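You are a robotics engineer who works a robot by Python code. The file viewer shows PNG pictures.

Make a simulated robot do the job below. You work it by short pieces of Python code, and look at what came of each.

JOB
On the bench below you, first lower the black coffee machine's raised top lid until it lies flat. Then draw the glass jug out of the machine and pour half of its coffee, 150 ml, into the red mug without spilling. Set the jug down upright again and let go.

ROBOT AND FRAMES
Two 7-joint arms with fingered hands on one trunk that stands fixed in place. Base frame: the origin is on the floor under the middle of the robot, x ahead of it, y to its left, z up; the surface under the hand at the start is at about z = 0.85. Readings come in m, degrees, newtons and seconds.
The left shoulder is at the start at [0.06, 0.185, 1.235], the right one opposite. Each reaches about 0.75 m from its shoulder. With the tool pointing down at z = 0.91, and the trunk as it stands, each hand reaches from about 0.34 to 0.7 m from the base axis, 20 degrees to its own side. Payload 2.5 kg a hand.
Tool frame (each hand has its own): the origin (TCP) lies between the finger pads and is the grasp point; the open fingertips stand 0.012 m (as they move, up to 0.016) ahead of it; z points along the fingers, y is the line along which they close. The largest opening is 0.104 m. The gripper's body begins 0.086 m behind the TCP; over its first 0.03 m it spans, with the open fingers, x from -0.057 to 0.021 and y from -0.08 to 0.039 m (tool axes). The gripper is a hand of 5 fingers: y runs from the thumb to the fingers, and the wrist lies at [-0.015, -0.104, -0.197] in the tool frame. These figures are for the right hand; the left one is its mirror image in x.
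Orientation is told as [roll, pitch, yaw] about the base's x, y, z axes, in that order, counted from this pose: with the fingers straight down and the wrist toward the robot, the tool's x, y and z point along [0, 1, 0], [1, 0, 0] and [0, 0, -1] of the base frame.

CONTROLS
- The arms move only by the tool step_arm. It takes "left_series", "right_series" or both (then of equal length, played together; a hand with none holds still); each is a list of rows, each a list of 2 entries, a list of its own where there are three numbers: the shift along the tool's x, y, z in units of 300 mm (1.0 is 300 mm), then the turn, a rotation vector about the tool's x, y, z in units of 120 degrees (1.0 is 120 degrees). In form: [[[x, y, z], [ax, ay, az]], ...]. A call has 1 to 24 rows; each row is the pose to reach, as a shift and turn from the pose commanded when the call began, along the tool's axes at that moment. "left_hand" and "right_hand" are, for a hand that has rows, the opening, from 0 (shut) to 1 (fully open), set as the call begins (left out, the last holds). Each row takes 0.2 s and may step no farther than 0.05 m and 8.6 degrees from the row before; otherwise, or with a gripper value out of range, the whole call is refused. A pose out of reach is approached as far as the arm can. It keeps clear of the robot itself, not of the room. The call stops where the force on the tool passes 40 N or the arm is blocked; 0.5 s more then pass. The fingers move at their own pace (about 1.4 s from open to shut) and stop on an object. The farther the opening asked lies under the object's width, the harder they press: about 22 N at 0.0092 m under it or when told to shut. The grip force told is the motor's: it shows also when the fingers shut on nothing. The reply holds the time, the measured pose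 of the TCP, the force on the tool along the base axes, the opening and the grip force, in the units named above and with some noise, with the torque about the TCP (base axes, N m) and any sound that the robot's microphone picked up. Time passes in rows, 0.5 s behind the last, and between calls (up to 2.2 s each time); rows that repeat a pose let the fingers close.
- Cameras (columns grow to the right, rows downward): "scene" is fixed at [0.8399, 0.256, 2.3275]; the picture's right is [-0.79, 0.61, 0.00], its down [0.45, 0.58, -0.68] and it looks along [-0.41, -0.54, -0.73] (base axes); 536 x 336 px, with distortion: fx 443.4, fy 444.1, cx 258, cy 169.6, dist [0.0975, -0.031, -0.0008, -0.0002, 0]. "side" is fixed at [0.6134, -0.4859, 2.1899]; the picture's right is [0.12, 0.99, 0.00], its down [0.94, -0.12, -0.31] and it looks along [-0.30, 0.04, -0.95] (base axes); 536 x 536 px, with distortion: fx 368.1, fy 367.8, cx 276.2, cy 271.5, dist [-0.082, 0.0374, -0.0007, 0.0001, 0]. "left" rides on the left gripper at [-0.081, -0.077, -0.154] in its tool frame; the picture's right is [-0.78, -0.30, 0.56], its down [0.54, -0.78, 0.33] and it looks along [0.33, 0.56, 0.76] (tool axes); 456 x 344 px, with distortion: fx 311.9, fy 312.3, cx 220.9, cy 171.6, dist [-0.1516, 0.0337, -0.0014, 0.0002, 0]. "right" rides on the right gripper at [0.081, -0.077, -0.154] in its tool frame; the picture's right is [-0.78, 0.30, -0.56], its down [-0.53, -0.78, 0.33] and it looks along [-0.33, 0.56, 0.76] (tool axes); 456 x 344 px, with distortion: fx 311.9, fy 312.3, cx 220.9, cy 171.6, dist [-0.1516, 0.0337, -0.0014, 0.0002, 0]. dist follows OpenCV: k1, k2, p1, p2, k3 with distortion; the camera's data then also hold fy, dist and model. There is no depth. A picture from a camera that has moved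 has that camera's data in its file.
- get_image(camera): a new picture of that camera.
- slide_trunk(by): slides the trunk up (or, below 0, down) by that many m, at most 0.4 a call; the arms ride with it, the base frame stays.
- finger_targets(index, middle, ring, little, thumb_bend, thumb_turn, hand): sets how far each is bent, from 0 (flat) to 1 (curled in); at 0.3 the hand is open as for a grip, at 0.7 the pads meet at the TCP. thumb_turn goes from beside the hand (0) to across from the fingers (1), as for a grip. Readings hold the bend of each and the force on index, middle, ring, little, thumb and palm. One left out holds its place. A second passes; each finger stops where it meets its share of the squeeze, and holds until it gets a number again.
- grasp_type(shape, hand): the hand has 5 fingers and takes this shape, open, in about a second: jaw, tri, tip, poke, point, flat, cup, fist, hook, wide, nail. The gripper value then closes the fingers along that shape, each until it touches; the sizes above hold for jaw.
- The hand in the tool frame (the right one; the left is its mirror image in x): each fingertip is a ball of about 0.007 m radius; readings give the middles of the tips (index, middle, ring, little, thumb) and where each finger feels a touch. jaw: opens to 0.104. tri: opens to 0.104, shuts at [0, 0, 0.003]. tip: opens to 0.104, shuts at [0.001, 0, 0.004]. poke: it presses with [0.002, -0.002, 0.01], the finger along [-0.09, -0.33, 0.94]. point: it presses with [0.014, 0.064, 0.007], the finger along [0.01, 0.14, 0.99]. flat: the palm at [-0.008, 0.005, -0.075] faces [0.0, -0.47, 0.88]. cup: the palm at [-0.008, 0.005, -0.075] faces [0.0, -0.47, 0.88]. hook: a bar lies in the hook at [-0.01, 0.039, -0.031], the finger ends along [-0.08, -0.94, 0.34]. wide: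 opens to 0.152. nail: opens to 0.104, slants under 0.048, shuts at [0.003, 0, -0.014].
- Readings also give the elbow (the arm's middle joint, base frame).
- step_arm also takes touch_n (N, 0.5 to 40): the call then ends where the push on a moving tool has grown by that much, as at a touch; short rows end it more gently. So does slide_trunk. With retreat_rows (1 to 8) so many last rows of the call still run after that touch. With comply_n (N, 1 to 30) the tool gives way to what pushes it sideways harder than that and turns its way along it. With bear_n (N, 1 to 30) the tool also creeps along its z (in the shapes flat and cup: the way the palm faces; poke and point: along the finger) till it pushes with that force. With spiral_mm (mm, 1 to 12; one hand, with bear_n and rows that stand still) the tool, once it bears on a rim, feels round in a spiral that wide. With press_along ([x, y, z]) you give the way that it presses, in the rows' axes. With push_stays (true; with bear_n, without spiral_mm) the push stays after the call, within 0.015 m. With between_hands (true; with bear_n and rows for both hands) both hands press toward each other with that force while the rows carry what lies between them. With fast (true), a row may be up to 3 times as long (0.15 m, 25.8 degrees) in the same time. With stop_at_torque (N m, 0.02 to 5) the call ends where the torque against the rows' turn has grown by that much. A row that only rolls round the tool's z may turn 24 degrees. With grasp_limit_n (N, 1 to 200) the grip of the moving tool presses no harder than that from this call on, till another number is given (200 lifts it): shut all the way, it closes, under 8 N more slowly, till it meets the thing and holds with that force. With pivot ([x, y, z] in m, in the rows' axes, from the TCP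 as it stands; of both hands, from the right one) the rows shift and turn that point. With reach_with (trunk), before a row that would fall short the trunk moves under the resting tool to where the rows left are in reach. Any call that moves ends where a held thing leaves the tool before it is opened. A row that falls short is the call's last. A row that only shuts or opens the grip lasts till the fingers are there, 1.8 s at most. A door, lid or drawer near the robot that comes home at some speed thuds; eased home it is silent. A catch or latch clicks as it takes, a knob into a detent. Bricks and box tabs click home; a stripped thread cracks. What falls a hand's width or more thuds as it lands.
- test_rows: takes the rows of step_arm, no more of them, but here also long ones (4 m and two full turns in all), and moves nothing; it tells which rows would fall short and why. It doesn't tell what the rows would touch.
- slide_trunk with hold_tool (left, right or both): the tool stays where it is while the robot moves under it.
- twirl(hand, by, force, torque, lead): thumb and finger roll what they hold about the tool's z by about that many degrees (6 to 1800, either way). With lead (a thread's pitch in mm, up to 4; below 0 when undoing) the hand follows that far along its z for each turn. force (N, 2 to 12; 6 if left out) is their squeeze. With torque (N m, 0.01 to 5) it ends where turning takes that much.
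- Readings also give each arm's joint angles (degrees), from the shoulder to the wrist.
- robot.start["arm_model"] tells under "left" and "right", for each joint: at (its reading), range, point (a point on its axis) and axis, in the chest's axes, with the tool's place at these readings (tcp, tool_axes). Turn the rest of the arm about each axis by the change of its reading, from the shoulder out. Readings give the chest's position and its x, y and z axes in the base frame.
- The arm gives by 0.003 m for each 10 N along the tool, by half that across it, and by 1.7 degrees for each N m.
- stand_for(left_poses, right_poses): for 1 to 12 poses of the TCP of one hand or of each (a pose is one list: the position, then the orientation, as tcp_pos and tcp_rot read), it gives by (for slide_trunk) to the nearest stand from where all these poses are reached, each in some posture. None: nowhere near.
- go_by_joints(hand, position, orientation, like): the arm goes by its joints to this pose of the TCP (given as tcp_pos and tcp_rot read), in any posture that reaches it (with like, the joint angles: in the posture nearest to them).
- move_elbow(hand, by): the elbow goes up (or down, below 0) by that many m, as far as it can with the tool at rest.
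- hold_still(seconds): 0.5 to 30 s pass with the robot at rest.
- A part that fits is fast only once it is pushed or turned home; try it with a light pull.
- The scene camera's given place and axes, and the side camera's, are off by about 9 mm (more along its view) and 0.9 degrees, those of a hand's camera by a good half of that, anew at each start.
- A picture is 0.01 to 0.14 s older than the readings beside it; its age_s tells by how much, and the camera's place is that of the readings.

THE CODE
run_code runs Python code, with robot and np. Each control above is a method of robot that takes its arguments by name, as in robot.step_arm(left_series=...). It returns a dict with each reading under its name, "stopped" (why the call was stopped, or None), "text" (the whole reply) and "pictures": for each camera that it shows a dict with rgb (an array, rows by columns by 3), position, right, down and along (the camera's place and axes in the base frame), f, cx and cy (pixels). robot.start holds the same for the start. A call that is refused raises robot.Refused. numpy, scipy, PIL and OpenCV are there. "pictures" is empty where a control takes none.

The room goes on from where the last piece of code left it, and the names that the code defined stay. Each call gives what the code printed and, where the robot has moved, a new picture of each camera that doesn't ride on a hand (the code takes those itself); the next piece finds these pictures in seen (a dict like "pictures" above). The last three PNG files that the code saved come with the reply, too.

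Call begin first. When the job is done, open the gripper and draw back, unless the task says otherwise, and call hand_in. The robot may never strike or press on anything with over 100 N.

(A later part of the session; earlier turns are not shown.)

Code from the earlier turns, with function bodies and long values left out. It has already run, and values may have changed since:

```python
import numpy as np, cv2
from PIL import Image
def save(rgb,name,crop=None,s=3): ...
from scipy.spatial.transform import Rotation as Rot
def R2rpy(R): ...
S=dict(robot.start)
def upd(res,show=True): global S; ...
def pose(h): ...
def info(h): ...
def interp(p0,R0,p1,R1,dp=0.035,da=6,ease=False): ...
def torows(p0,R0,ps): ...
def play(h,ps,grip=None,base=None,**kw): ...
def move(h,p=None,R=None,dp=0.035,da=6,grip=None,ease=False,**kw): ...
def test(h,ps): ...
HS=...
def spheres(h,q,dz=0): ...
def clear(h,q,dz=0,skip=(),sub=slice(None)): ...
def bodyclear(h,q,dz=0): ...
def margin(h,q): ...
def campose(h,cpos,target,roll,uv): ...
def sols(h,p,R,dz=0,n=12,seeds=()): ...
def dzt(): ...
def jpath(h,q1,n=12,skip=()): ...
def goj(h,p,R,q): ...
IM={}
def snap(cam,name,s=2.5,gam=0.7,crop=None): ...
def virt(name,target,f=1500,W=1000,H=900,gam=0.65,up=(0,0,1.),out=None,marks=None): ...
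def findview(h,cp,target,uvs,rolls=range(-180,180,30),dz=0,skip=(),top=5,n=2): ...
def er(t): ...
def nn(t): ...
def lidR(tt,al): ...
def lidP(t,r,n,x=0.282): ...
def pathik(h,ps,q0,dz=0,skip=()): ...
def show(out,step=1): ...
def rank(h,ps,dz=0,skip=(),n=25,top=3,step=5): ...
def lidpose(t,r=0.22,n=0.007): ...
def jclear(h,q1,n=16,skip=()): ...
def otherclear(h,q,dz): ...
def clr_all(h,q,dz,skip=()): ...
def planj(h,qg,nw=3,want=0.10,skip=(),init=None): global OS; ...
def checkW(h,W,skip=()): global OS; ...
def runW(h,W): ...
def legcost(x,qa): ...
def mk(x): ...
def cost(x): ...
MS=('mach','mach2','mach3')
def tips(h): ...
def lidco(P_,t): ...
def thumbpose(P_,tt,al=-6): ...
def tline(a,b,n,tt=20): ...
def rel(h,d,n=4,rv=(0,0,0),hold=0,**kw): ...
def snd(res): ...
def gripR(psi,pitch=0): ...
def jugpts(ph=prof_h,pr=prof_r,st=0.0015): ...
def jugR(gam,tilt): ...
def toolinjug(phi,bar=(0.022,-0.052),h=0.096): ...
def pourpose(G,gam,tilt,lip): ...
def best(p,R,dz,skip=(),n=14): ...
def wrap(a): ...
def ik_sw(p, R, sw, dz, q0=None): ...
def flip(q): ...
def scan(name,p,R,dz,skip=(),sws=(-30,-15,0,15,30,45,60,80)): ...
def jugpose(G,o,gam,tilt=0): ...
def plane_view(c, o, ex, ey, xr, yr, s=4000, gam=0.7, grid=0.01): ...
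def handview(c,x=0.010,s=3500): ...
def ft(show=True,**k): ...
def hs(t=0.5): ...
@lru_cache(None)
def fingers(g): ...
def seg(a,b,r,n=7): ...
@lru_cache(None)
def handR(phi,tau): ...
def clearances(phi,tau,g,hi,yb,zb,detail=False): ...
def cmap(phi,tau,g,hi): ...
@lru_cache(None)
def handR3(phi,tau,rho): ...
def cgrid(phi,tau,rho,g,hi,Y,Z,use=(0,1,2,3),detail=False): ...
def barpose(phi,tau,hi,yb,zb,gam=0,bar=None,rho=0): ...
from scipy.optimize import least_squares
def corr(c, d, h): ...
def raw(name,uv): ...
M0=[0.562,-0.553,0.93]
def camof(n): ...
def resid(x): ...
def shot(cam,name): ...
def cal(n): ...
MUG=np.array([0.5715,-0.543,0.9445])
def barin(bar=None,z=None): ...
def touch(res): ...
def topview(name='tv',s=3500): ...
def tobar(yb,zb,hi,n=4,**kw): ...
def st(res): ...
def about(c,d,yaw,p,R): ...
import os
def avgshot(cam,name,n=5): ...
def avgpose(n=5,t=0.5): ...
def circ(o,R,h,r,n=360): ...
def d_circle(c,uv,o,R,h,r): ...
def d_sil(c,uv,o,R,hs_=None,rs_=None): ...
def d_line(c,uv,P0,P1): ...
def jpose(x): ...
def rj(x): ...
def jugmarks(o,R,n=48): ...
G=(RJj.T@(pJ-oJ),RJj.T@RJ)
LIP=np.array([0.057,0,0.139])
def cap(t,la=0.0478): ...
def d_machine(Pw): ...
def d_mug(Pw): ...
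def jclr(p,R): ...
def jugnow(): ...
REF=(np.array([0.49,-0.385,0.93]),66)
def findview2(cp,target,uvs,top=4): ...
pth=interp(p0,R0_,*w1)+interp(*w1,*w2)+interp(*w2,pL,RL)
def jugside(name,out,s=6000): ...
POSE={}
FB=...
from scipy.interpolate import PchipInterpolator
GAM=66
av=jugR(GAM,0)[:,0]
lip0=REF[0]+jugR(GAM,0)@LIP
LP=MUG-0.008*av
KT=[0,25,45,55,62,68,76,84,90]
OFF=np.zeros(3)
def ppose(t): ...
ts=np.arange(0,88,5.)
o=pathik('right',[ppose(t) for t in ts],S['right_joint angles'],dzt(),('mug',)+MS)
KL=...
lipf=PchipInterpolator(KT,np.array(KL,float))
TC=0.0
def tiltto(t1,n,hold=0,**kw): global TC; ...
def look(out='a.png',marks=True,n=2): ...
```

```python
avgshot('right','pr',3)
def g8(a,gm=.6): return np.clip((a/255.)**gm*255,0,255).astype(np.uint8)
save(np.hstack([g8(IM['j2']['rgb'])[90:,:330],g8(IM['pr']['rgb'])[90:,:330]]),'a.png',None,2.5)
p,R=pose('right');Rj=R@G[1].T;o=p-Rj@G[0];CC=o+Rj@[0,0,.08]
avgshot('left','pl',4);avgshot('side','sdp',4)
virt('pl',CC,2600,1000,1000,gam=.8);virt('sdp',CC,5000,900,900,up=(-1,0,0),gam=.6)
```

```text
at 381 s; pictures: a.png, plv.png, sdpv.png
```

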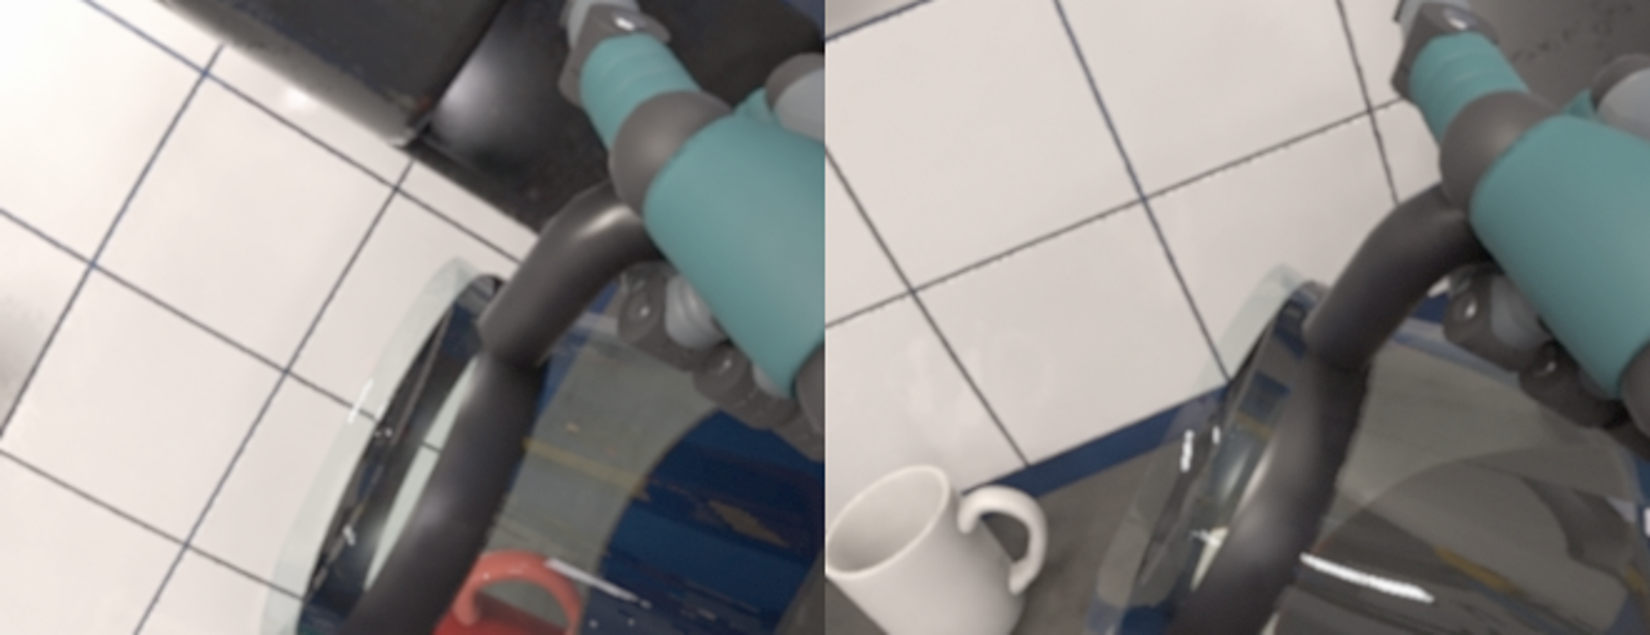

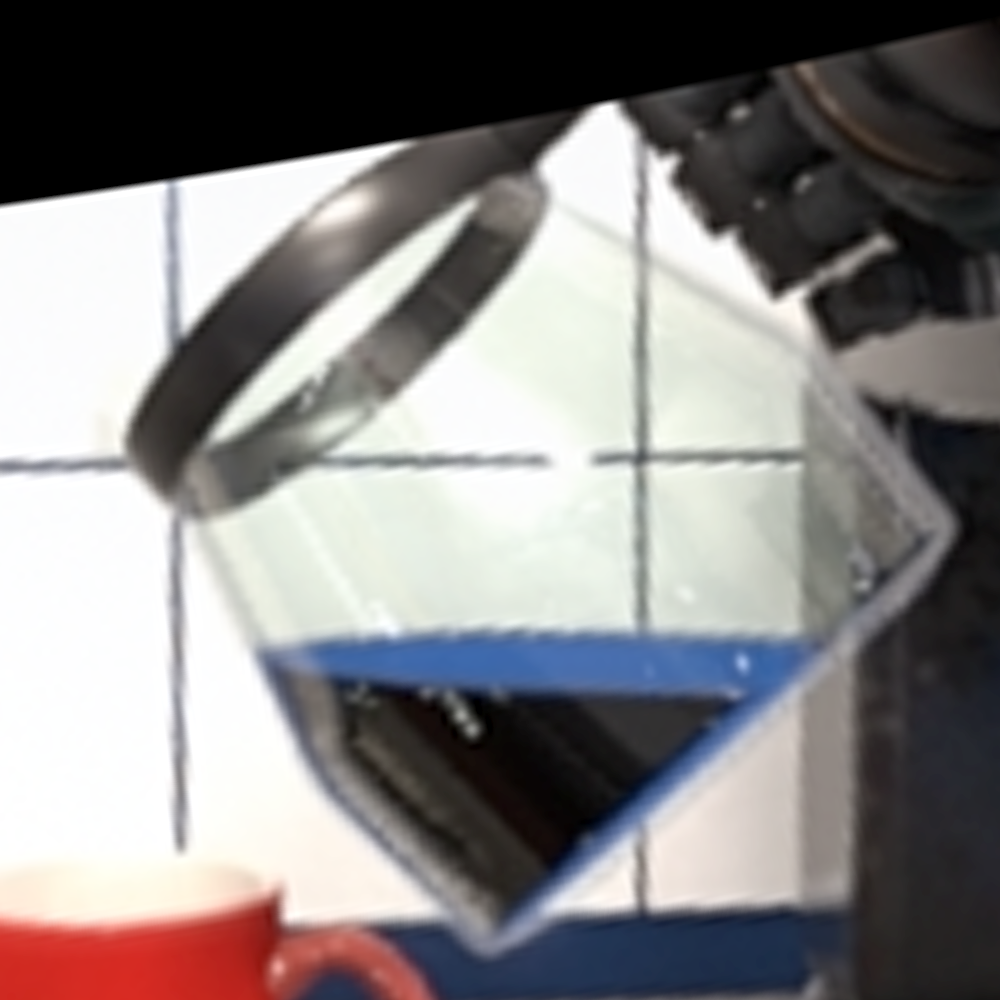

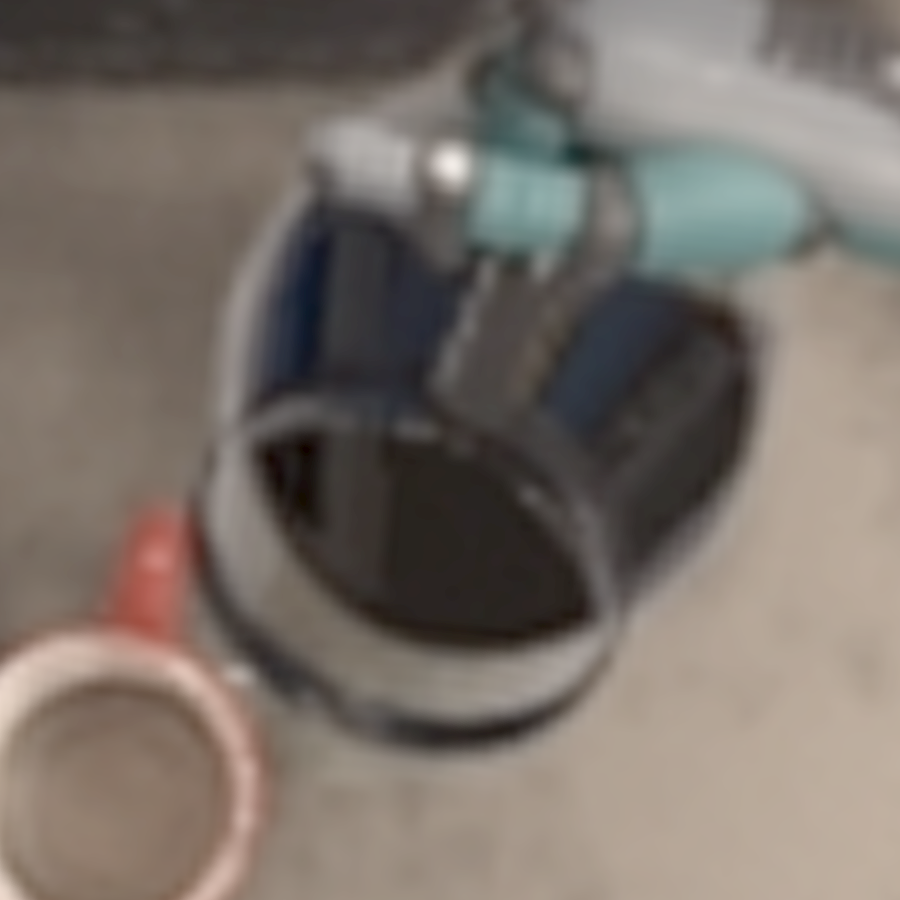

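```python
VL,VS=IM['plv'],IM['sdpv'];p,R=pose('right');Rj0=R@G[1].T;o0=p-Rj0@G[0]
def jp2(x): 
    Rn=Rj0@Rot.from_rotvec(np.radians([x[3],x[4],0])).as_matrix();c=o0+Rj0@[0,0,.07]+x[:3]/1000;return c-Rn@[0,0,.07],Rn
def r2(x):
    o,R_=jp2(x);r=[];s1=312/2600;s2=368/5000*2;hs_=np.r_[x[5]/1000,x[5]/1000+.002,.055,.117];rs_=np.array([.0605,.062,.066,.0497])
    for u in[(130,440),(180,350),(270,245),(380,165),(450,135)]: r.append(s1*d_circle(VL,u,o,R_,.1325,.0505))
    for u in[(200,445),(280,355),(370,265),(470,192)]: r.append(s1*d_circle(VL,u,o,R_,.1172,.0505))
    for u in[(250,503),(380,410),(470,320),(540,225)]: r.append(s1*d_circle(VL,u,o,R_,.1172,.0505))
    for u in[(225,585),(315,780),(400,870),(880,425),(810,345),(680,275),(700,770),(860,630),(540,920)]: r.append(s1*d_sil(VL,u,o,R_,hs_,rs_))
    for u in[(200,560),(260,665),(350,722),(450,750),(550,725),(610,655)]: r.append(s2*d_circle(VS,u,o,R_,.1172,.051))
    for u in[(218,330),(765,380),(720,520)]: r.append(s2*d_sil(VS,u,o,R_,hs_,rs_))
    return np.array(r)
s_=least_squares(r2,[0,0,3,0,0,7.],diff_step=None,x_scale=1,jac='3-point');print(s_.x.round(2),s_.fun.round(1))
o_,R_=jp2(s_.x);print('lip',o_+R_@LIP,o0+Rj0@LIP,'tilt',np.degrees(np.arccos(R_[2,2])),'az',np.degrees(np.arctan2(R_[0,2],-R_[1,2])))
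virt('pl',CC,2600,1000,1000,gam=.8,out='a',marks=jugmarks(o_,R_));virt('sdp',CC,5000,900,900,up=(-1,0,0),gam=.6,out='b',marks=np.vstack([jugmarks(o_,R_),tips('right'),circ(MUG,np.eye(3),0,.04,24)]))
```

```text
[ 2.87 -0.27  1.9  -0.35  0.23 10.61] [-1.1 -0.4  0.4 -0.3 -1.1  0.3 -0.1  0.5  0.7 -0.2  0.4  0.5  0.7 -1.9
 -0.7 -0.8  0.5  0.2 -0.6 -0.4  0.7 -0.3  0.3 -0.9 -1.1 -2.3 -1.9 -0.3
 -1.  -0.3 -1.4]
lip [ 0.5736607  -0.49130331  1.04350736] [ 0.57058179 -0.49140635  1.0419648 ] tilt 44.7360717828086 az 66.25407100870112
at 381 s; pictures: a.png, b.png
```

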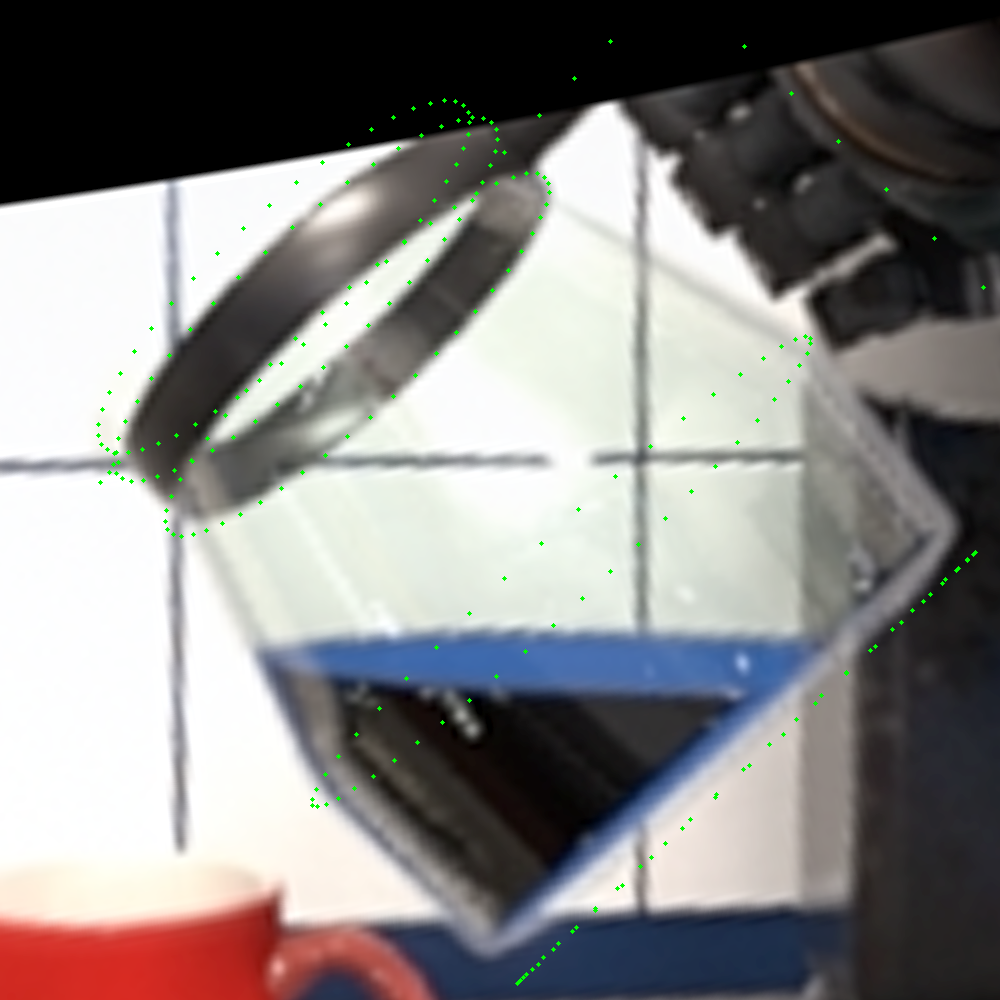

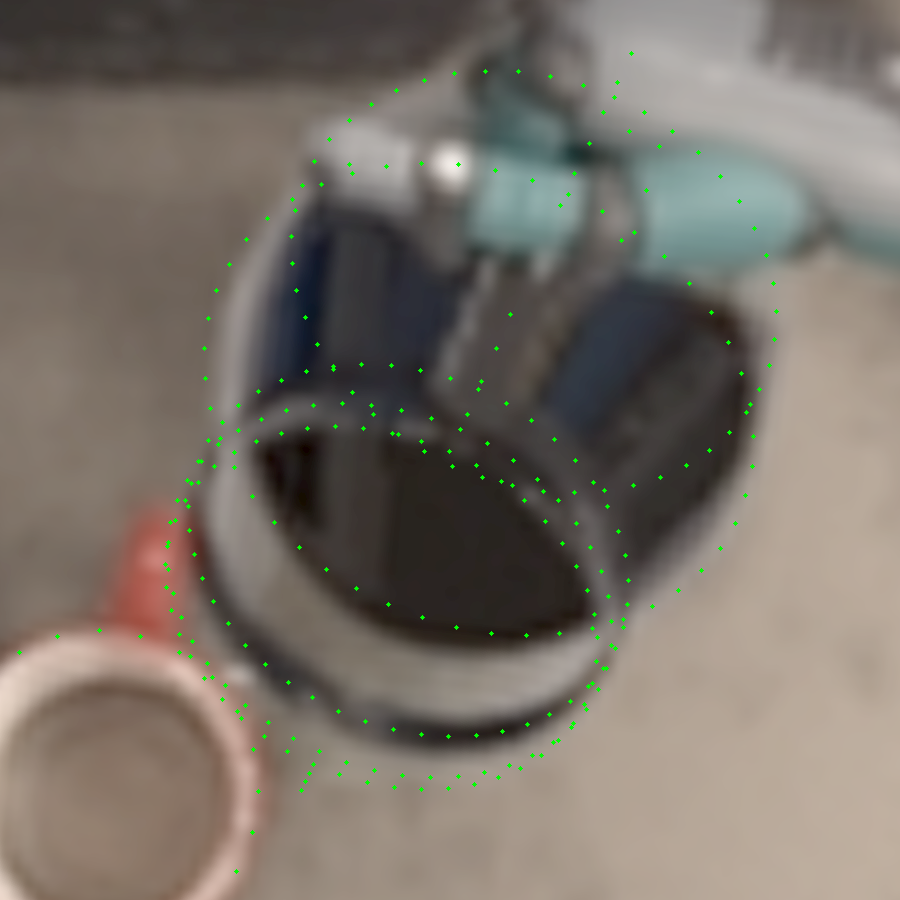

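```python
ohh=np.array([0.0105,0.0125,0.055,0.117]);orr2=np.array([0.0605,0.062,0.0655,0.0492])
def jugmarks(o,R,n=48):
    return np.vstack([circ(o,R,h,r,n) for h,r in[(0.139,0.049),(.055,.0655),(.0105,.061)]]+[o+np.array([[a,0,.139] for a in(.053,.057)])@R.T])
res=tiltto(62,20);hs(1.5);look()
```

```text
TC 62 {'o': array([ 0.4265, -0.48  ,  0.9822]), 'lip': array([ 0.5628, -0.5412,  0.9979]), 'tilt': np.float64(61.71), 'gam': np.float64(65.8), 'roll': np.float64(-0.02)} [13.8, 5.7, 10.8, 6.6, 0.6, 6.1] [-0.3, -0.2, -5.7] []
hold [1.0, 1.0, 1.0, 0.94, 0.81, 0.13] [[8, -6, -64], [-10, -6, -69], [-27, -5, -71], [-44, -3, -62], [40, 52, -44]] [13.9, 5.7, 10.8, 6.7, 0.5, 6.1]
at 387 s; pictures: scene, side, a.png
```

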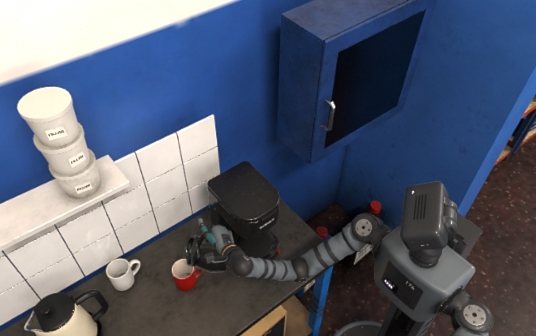

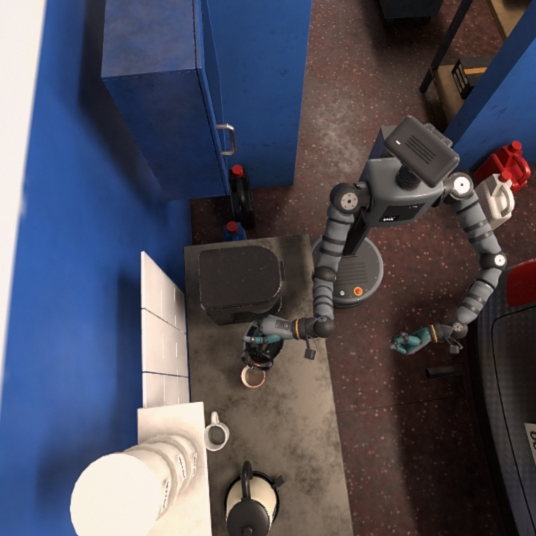

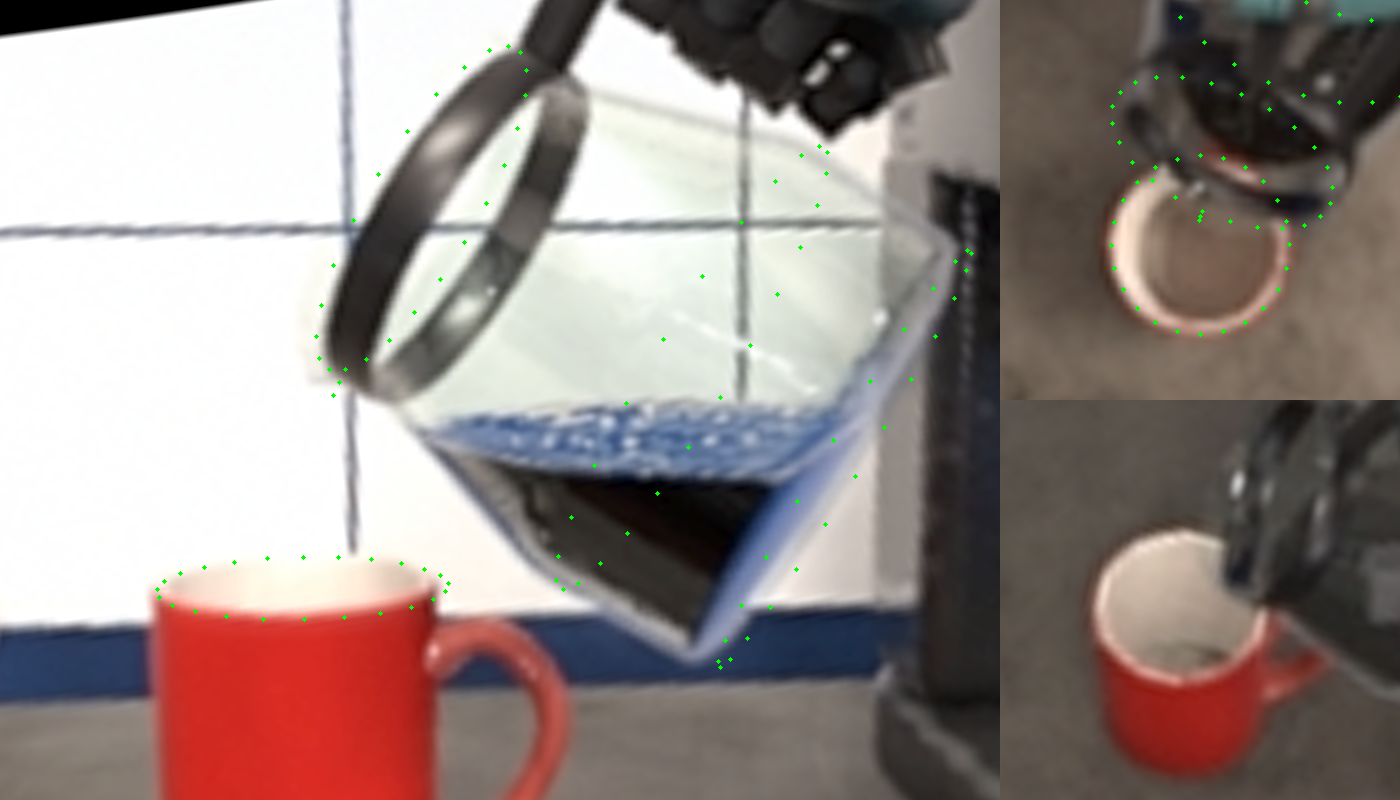

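```python
def mini(w=620):
    avgshot('left','pm',1);im=virt('pm',[0.535,-0.525,0.985],2000,w,420,out='tmp',gam=.9)['rgb'].copy()
    shot('scene','scp');c=virt('scp',MUG,4500,300,420,out='tmp',gam=.8)['rgb'];os.remove('tmp.png')
    cv2.putText(im,f"{jugnow()['tilt']} t={S['clock']}",(10,30),0,.8,(255,0,0),2);return np.hstack([im,c])
OFF=np.array([0,0,0.0]);hs(3);ims=[]
for t in(66,68):
    tiltto(t,12);upd(robot.hold_still(seconds=2));ims.append(mini())
save(np.vstack(ims),'a.png',None,1.2)
```

```text
hold [1.0, 1.0, 1.0, 0.94, 0.81, 0.13] [[8, -6, -64], [-10, -6, -69], [-27, -5, -71], [-44, -3, -62], [40, 52, -44]] [13.9, 5.8, 10.8, 6.7, 0.6, 6.1]
TC 66 {'o': array([ 0.4271, -0.4804,  0.9823]), 'lip': array([ 0.5641, -0.5419,  0.9878]), 'tilt': np.float64(65.57), 'gam': np.float64(65.8), 'roll': np.float64(-0.23)} [13.8, 5.8, 10.8, 6.7, 0.6, 5.6] [-0.1, 0.2, -6.0] []
TC 68 {'o': array([ 0.4261, -0.4794,  0.9859]), 'lip': array([ 0.5631, -0.541 ,  0.9859]), 'tilt': np.float64(67.69), 'gam': np.float64(65.8), 'roll': np.float64(-0.24)} [13.7, 5.9, 10.9, 6.7, 0.6, 5.3] [-1.0, -0.7, -6.9] []
at 400 s; pictures: scene, side, a.png
```

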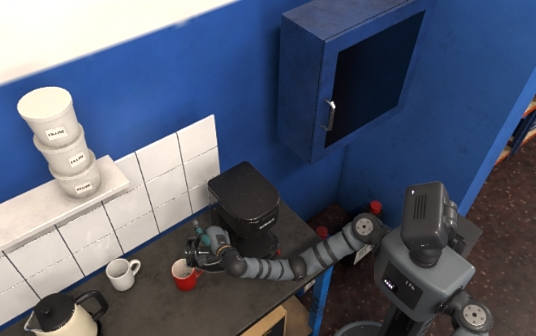

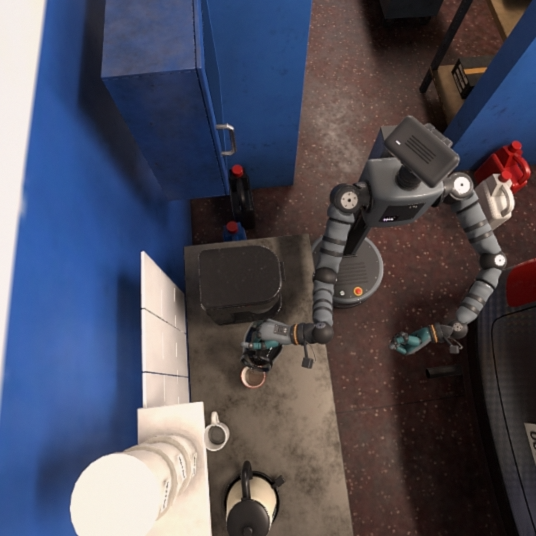

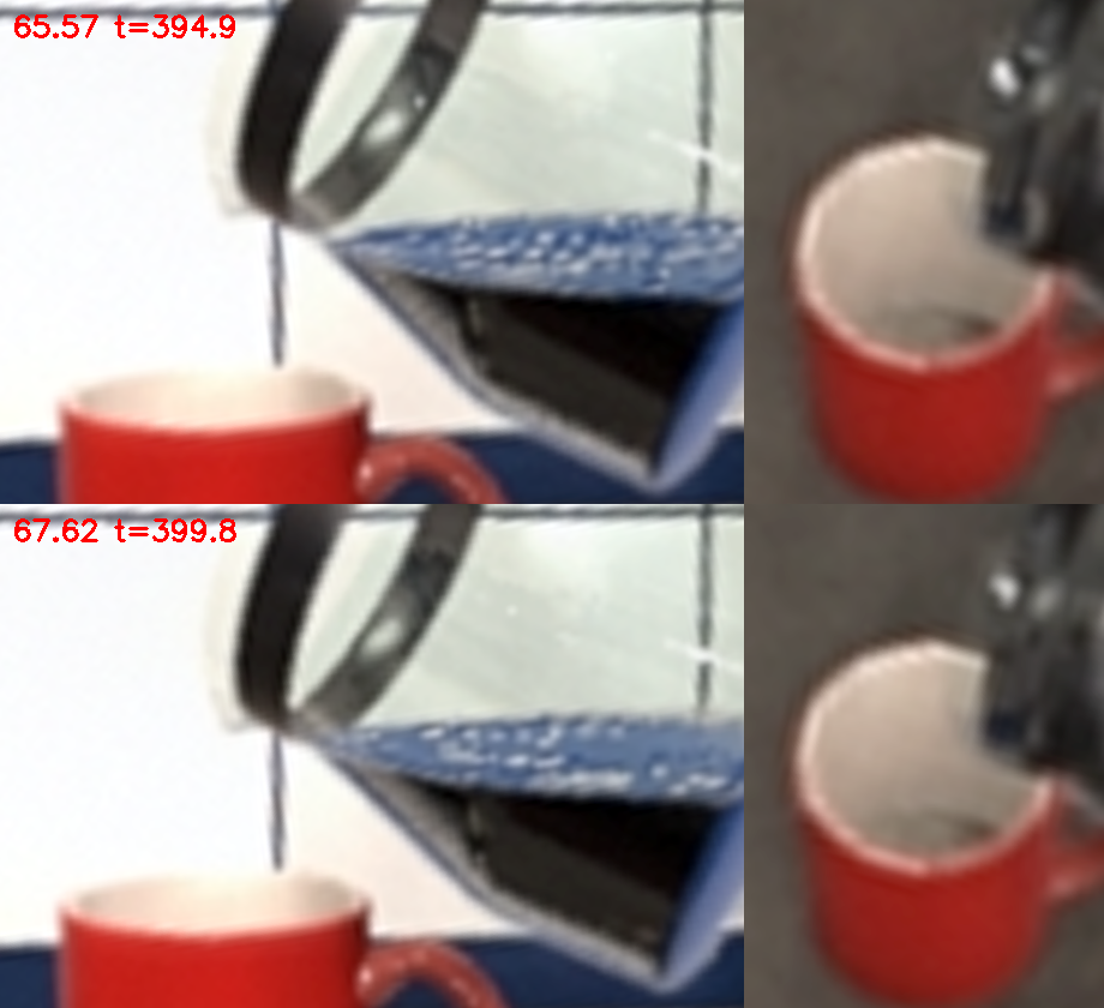

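```python
ims=[]
for t in(70,72):
    tiltto(t,10);upd(robot.hold_still(seconds=1.5));ims.append(mini())
save(np.vstack(ims),'a.png',None,1.2)
```

```text
TC 70 {'o': array([ 0.4264, -0.479 ,  0.9882]), 'lip': array([ 0.5632, -0.5407,  0.9824]), 'tilt': np.float64(69.91), 'gam': np.float64(65.7), 'roll': np.float64(-0.37)} [13.8, 5.8, 10.8, 6.7, 0.6, 5.0] [0.1, 0.8, -6.9] []
TC 72 {'o': array([ 0.4263, -0.4786,  0.9902]), 'lip': array([ 0.5633, -0.5395,  0.9801]), 'tilt': np.float64(71.55), 'gam': np.float64(66.1), 'roll': np.float64(-0.33)} [13.8, 5.9, 10.8, 6.7, 0.6, 4.8] [0.2, 0.1, -7.1] []
at 410 s; pictures: scene, side, a.png
```

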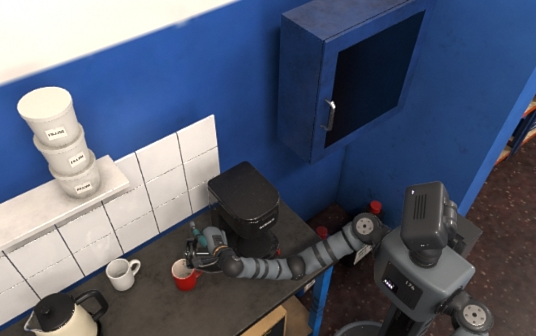

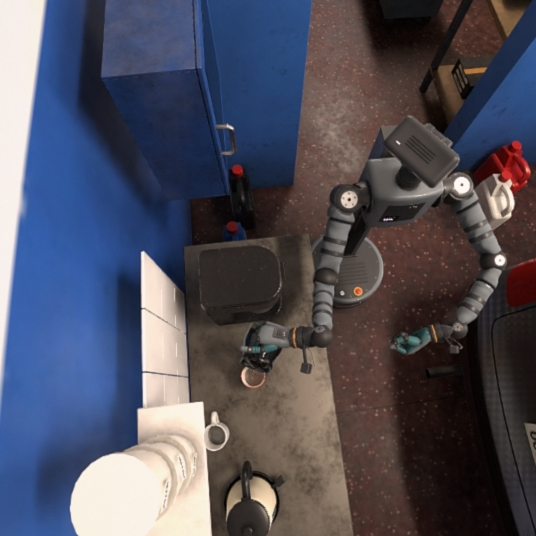

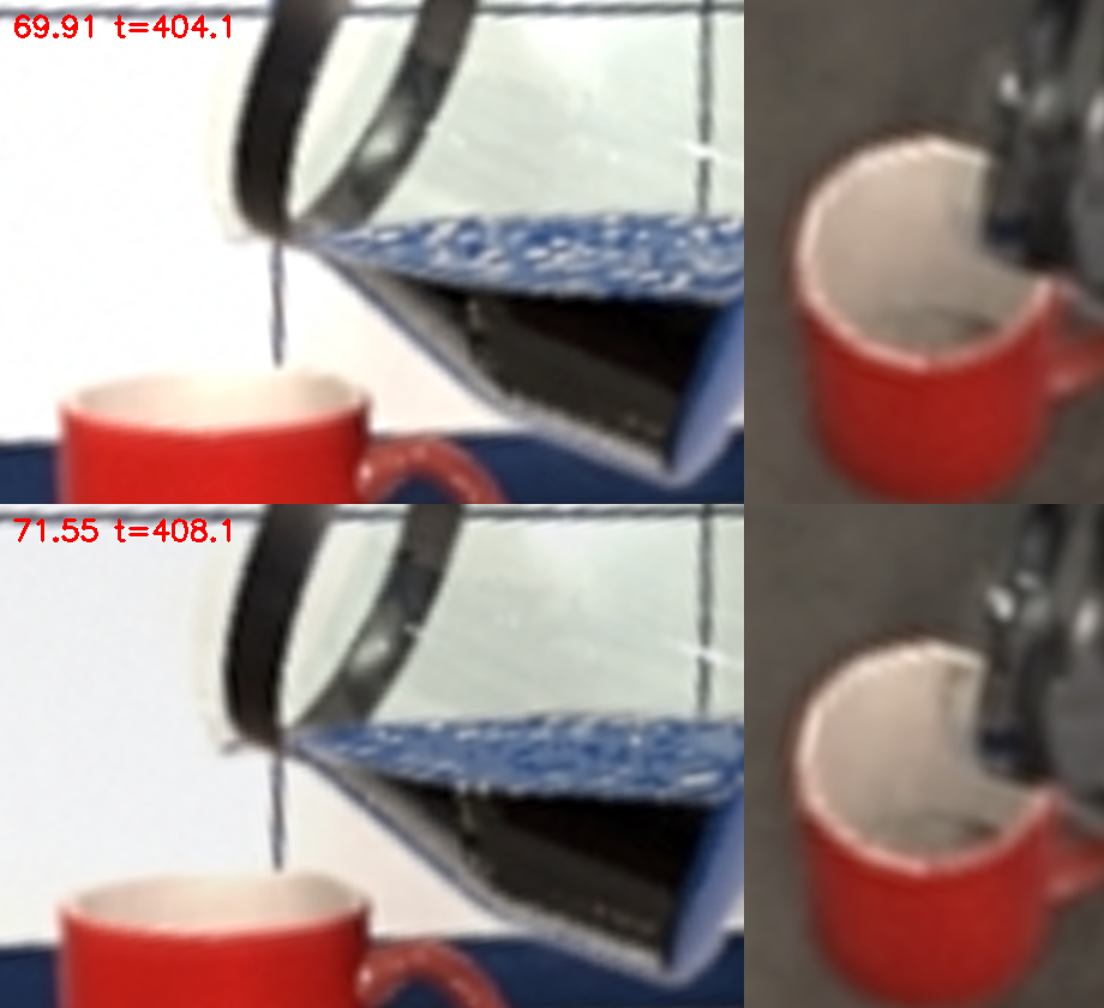

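```python
ims=[]
for t in(73.5,75):
    tiltto(t,6);a=mini(520);upd(robot.hold_still(seconds=2));ims.append(np.hstack([a,mini(520)]))
save(np.vstack(ims),'a.png',None,1)
```

```text
TC 73.5 {'o': array([ 0.4276, -0.4797,  0.9915]), 'lip': array([ 0.5644, -0.5403,  0.9779]), 'tilt': np.float64(72.9), 'gam': np.float64(66.1), 'roll': np.float64(-0.24)} [13.9, 5.7, 10.7, 6.8, 0.8, 4.6] [0.3, 0.1, -6.1] []
TC 75 {'o': array([ 0.426 , -0.4803,  0.9933]), 'lip': array([ 0.5626, -0.5403,  0.9753]), 'tilt': np.float64(74.6), 'gam': np.float64(66.3), 'roll': np.float64(-0.13)} [13.8, 5.9, 10.7, 6.8, 0.7, 4.3] [-0.2, -0.5, -6.6] []
at 425 s; pictures: scene, side, a.png
```

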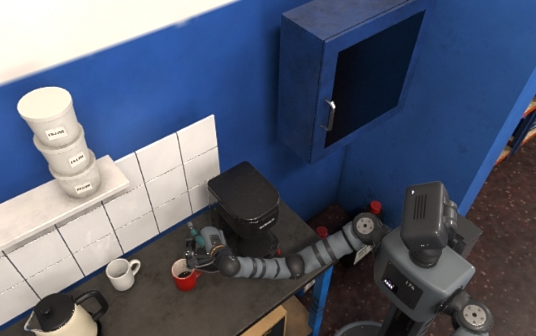

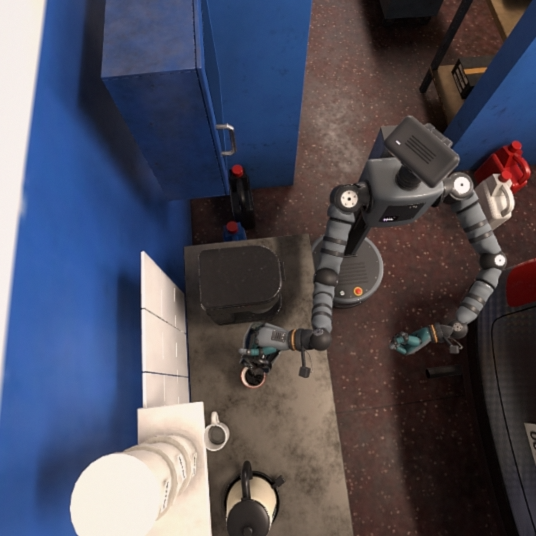

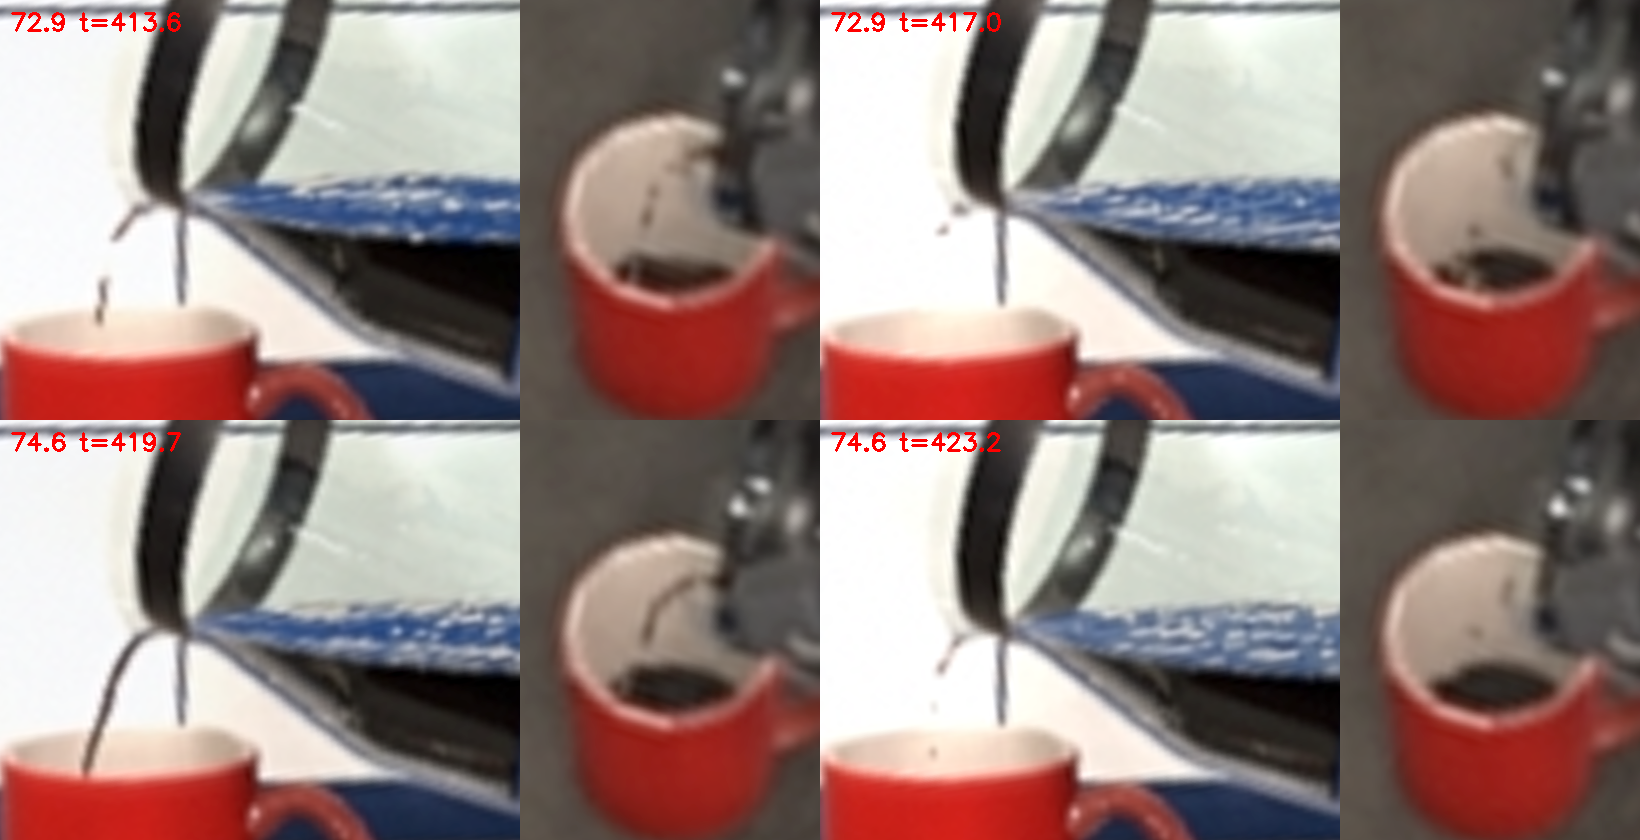

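```python
prof_h=np.array([0.0128,0.0135,0.055,0.117,0.139]);prof_r=np.array([0.060,0.0603,0.0637,0.047,0.0475]);JA,JH,JW=jugpts(prof_h,prof_r,0.0005)
print([(h,JW[JH<h].sum().round()) for h in(0.025,0.026,0.037,0.038,0.039)])
print([(t,round(cap(t))) for t in range(69,85,1)])
def setoff(new):
    global OFF
    b=ppose(TC);OFF=np.array(new,float);play('right',interp(*b,*ppose(TC),dp=0.001,ease=True),base=b)
setoff(-0.004*av+[0,0,-0.002])
ims=[]
for t in(76.2,77.4,78.5):
    tiltto(t,7);a=mini(520);upd(robot.hold_still(seconds=2.5));ims.append(np.hstack([a,mini(520)]))
save(np.vstack(ims),'a.png',None,1)
```

```text
[(0.025, np.float64(139.0)), (0.026, np.float64(151.0)), (0.037, np.float64(283.0)), (0.038, np.float64(295.0)), (0.039, np.float64(307.0))]
[(69, 345), (70, 327), (71, 310), (72, 293), (73, 277), (74, 261), (75, 245), (76, 230), (77, 214), (78, 200), (79, 185), (80, 171), (81, 158), (82, 144), (83, 132), (84, 119)]
TC 76.2 {'o': array([ 0.4247, -0.4794,  0.9934]), 'lip': array([ 0.5608, -0.5396,  0.9725]), 'tilt': np.float64(75.71), 'gam': np.float64(66.2), 'roll': np.float64(-0.3)} [13.9, 5.9, 10.8, 6.8, 0.7, 4.3] [0.5, 0.1, -6.8] []
TC 77.4 {'o': array([ 0.4251, -0.4793,  0.9953]), 'lip': array([ 0.5607, -0.5394,  0.9716]), 'tilt': np.float64(76.78), 'gam': np.float64(66.1), 'roll': np.float64(-0.29)} [13.8, 5.8, 10.8, 6.8, 0.7, 4.2] [-0.5, -0.7, -5.2] []
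TC 78.5 {'o': array([ 0.4249, -0.4785,  0.9984]), 'lip': array([ 0.5597, -0.5385,  0.9701]), 'tilt': np.float64(78.58), 'gam': np.float64(66.1), 'roll': np.float64(-0.22)} [13.9, 5.8, 10.8, 6.8, 0.8, 3.9] [0.2, -0.6, -5.6] []
at 450 s; pictures: scene, side, a.png
```

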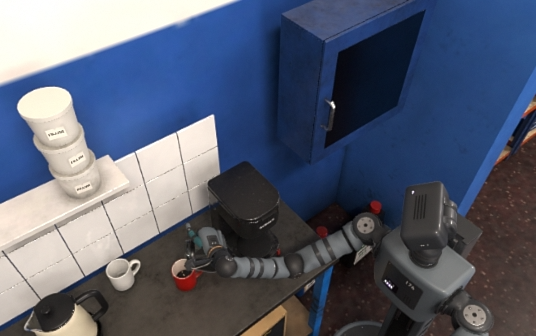

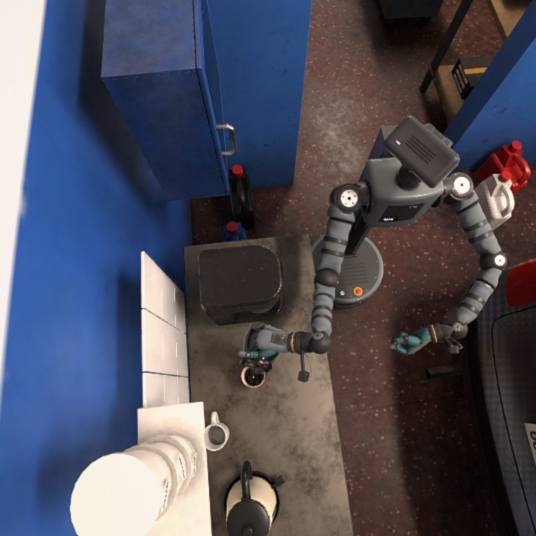

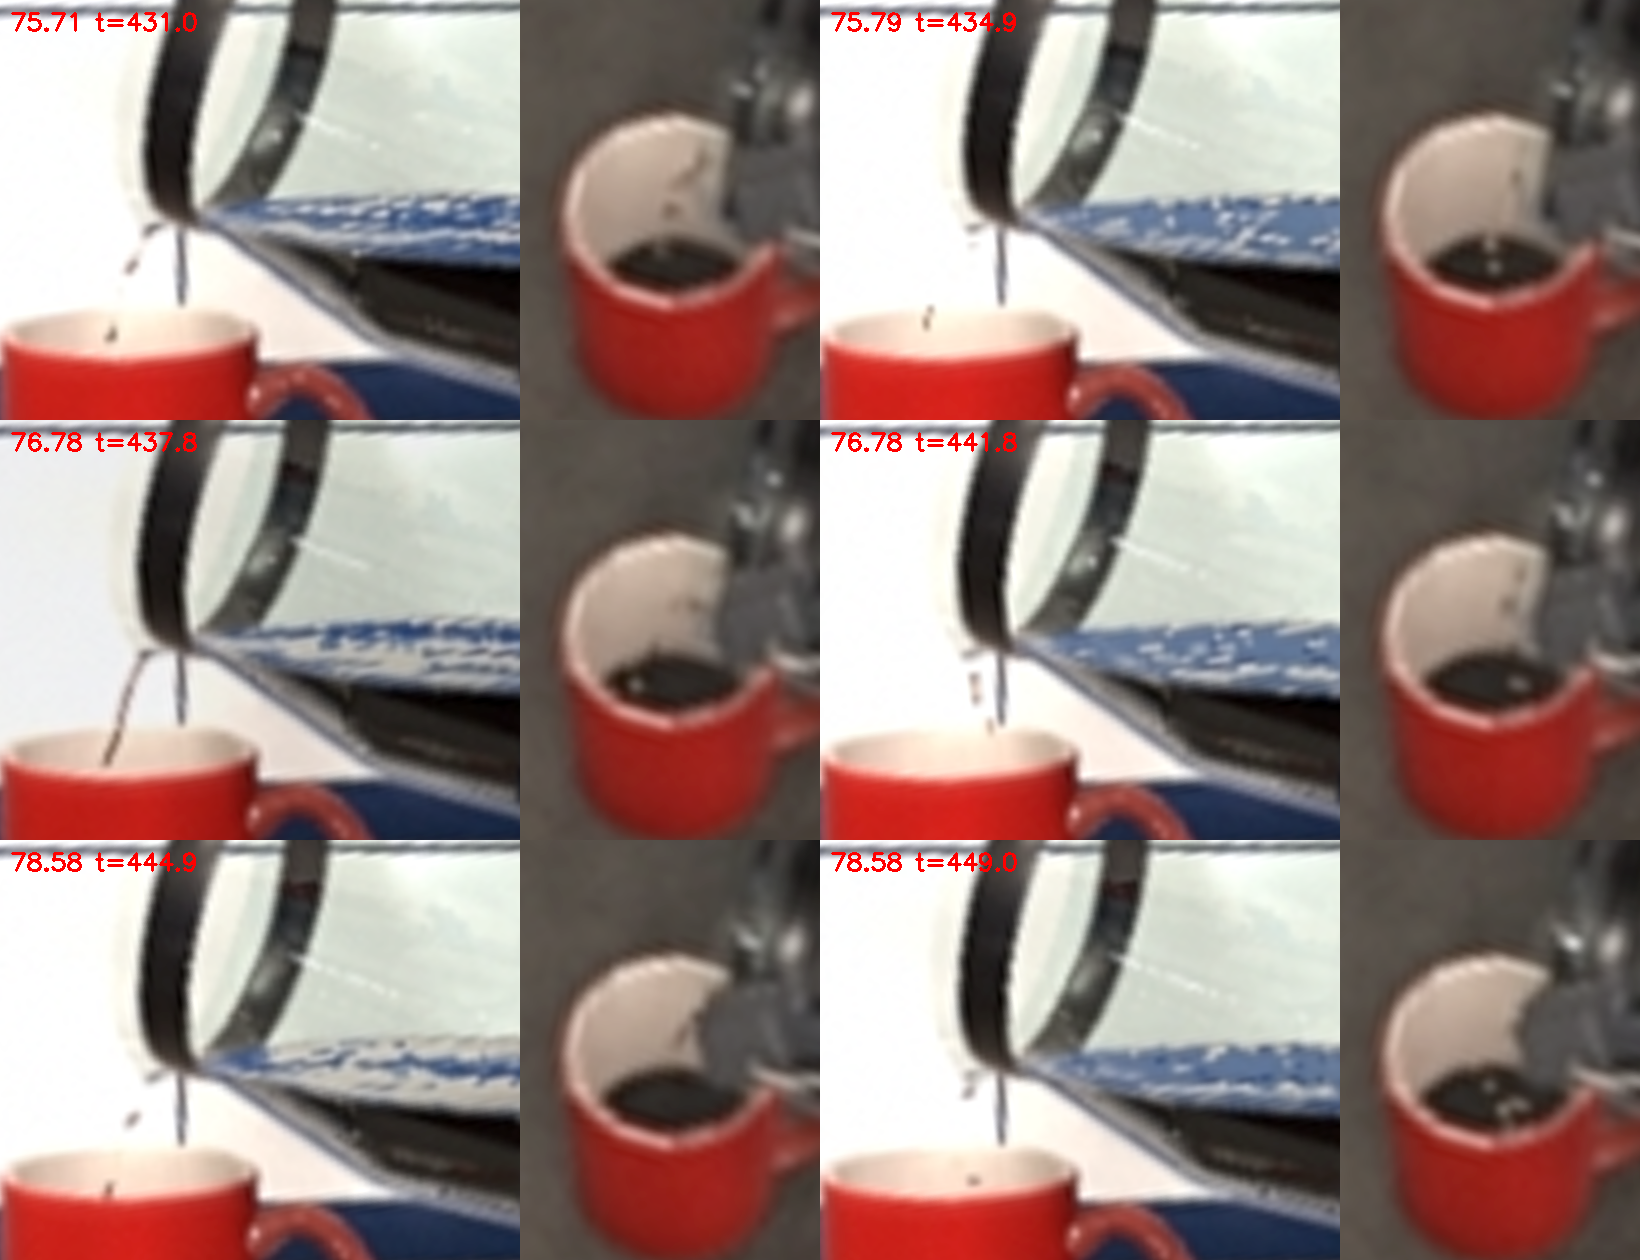

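```python
res=tiltto(66,10);upd(robot.hold_still(seconds=2));a=mini()
res=tiltto(45,16);res=tiltto(0,24);hs(4);print(jugnow())
avgshot('left','m1',8);POSE['m1']=jugnow();b=jugside('m1','tmp.png',4000);a0=jugside('base','tmp.png',4000);os.remove('tmp.png')
save(np.hstack([a0,b]),'a.png',None,1.2)
def fmean(n):
    F=[]
    for i in range(n): upd(robot.hold_still(seconds=0.5));F.append(S['right_wrist_force']+S['right_ft_torque'])
    return np.array(F)
F1=fmean(120);print(F1.mean(0).round(3),(F1.mean(0)-FB.mean(0)).round(3))
avgshot('scene','scm1',6);avgshot('side','sdm1',6)
save(np.hstack([virt('scm1',M0,5500,700,700,out='b',gam=.8)['rgb'],virt('sdm1',M0,4000,700,700,up=(-1,0,0),out='b',gam=.8)['rgb']]),'b.png',None,1)
```

```text
TC 66 {'o': array([ 0.4204, -0.4761,  0.9819]), 'lip': array([ 0.5575, -0.5374,  0.9868]), 'tilt': np.float64(65.84), 'gam': np.float64(65.9), 'roll': np.float64(-0.18)} [14.2, 5.8, 10.8, 6.4, 0.6, 4.9] [0.3, 0.1, -6.4] []
TC 45 {'o': array([ 0.4407, -0.4329,  0.9814]), 'lip': array([ 0.5672, -0.489 ,  1.0399]), 'tilt': np.float64(44.8), 'gam': np.float64(66.1), 'roll': np.float64(-0.1)} [15.1, 5.8, 10.8, 5.8, 0.3, 6.8] [1.7, 0.1, -5.0] []
TC 0 {'o': array([ 0.488 , -0.3844,  0.9294]), 'lip': array([ 0.54  , -0.4072,  1.0684]), 'tilt': np.float64(0.09), 'gam': np.float64(66.2), 'roll': np.float64(-0.04)} [16.1, 6.2, 10.8, 6.1, 0.1, 10.8] [0.0, -0.1, -6.5] []
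hold [1.0, 1.0, 1.0, 0.95, 0.81, 0.13] [[8, -6, -64], [-10, -6, -69], [-27, -6, -71], [-44, -4, -62], [40, 52, -44]] [16.2, 6.3, 10.9, 6.2, 0.1, 11.0]
{'o': array([ 0.488 , -0.3844,  0.9294]), 'lip': array([ 0.5401, -0.4075,  1.0684]), 'tilt': np.float64(0.01), 'gam': np.float64(66.1), 'roll': np.float64(0.0)}
[-3.900e-02 -1.400e-02 -5.916e+00 -6.100e-02  2.030e-01 -1.000e-03] [-0.068 -0.077  0.822 -0.012 -0.026 -0.002]
at 532 s; pictures: scene, side, a.png, b.png
```

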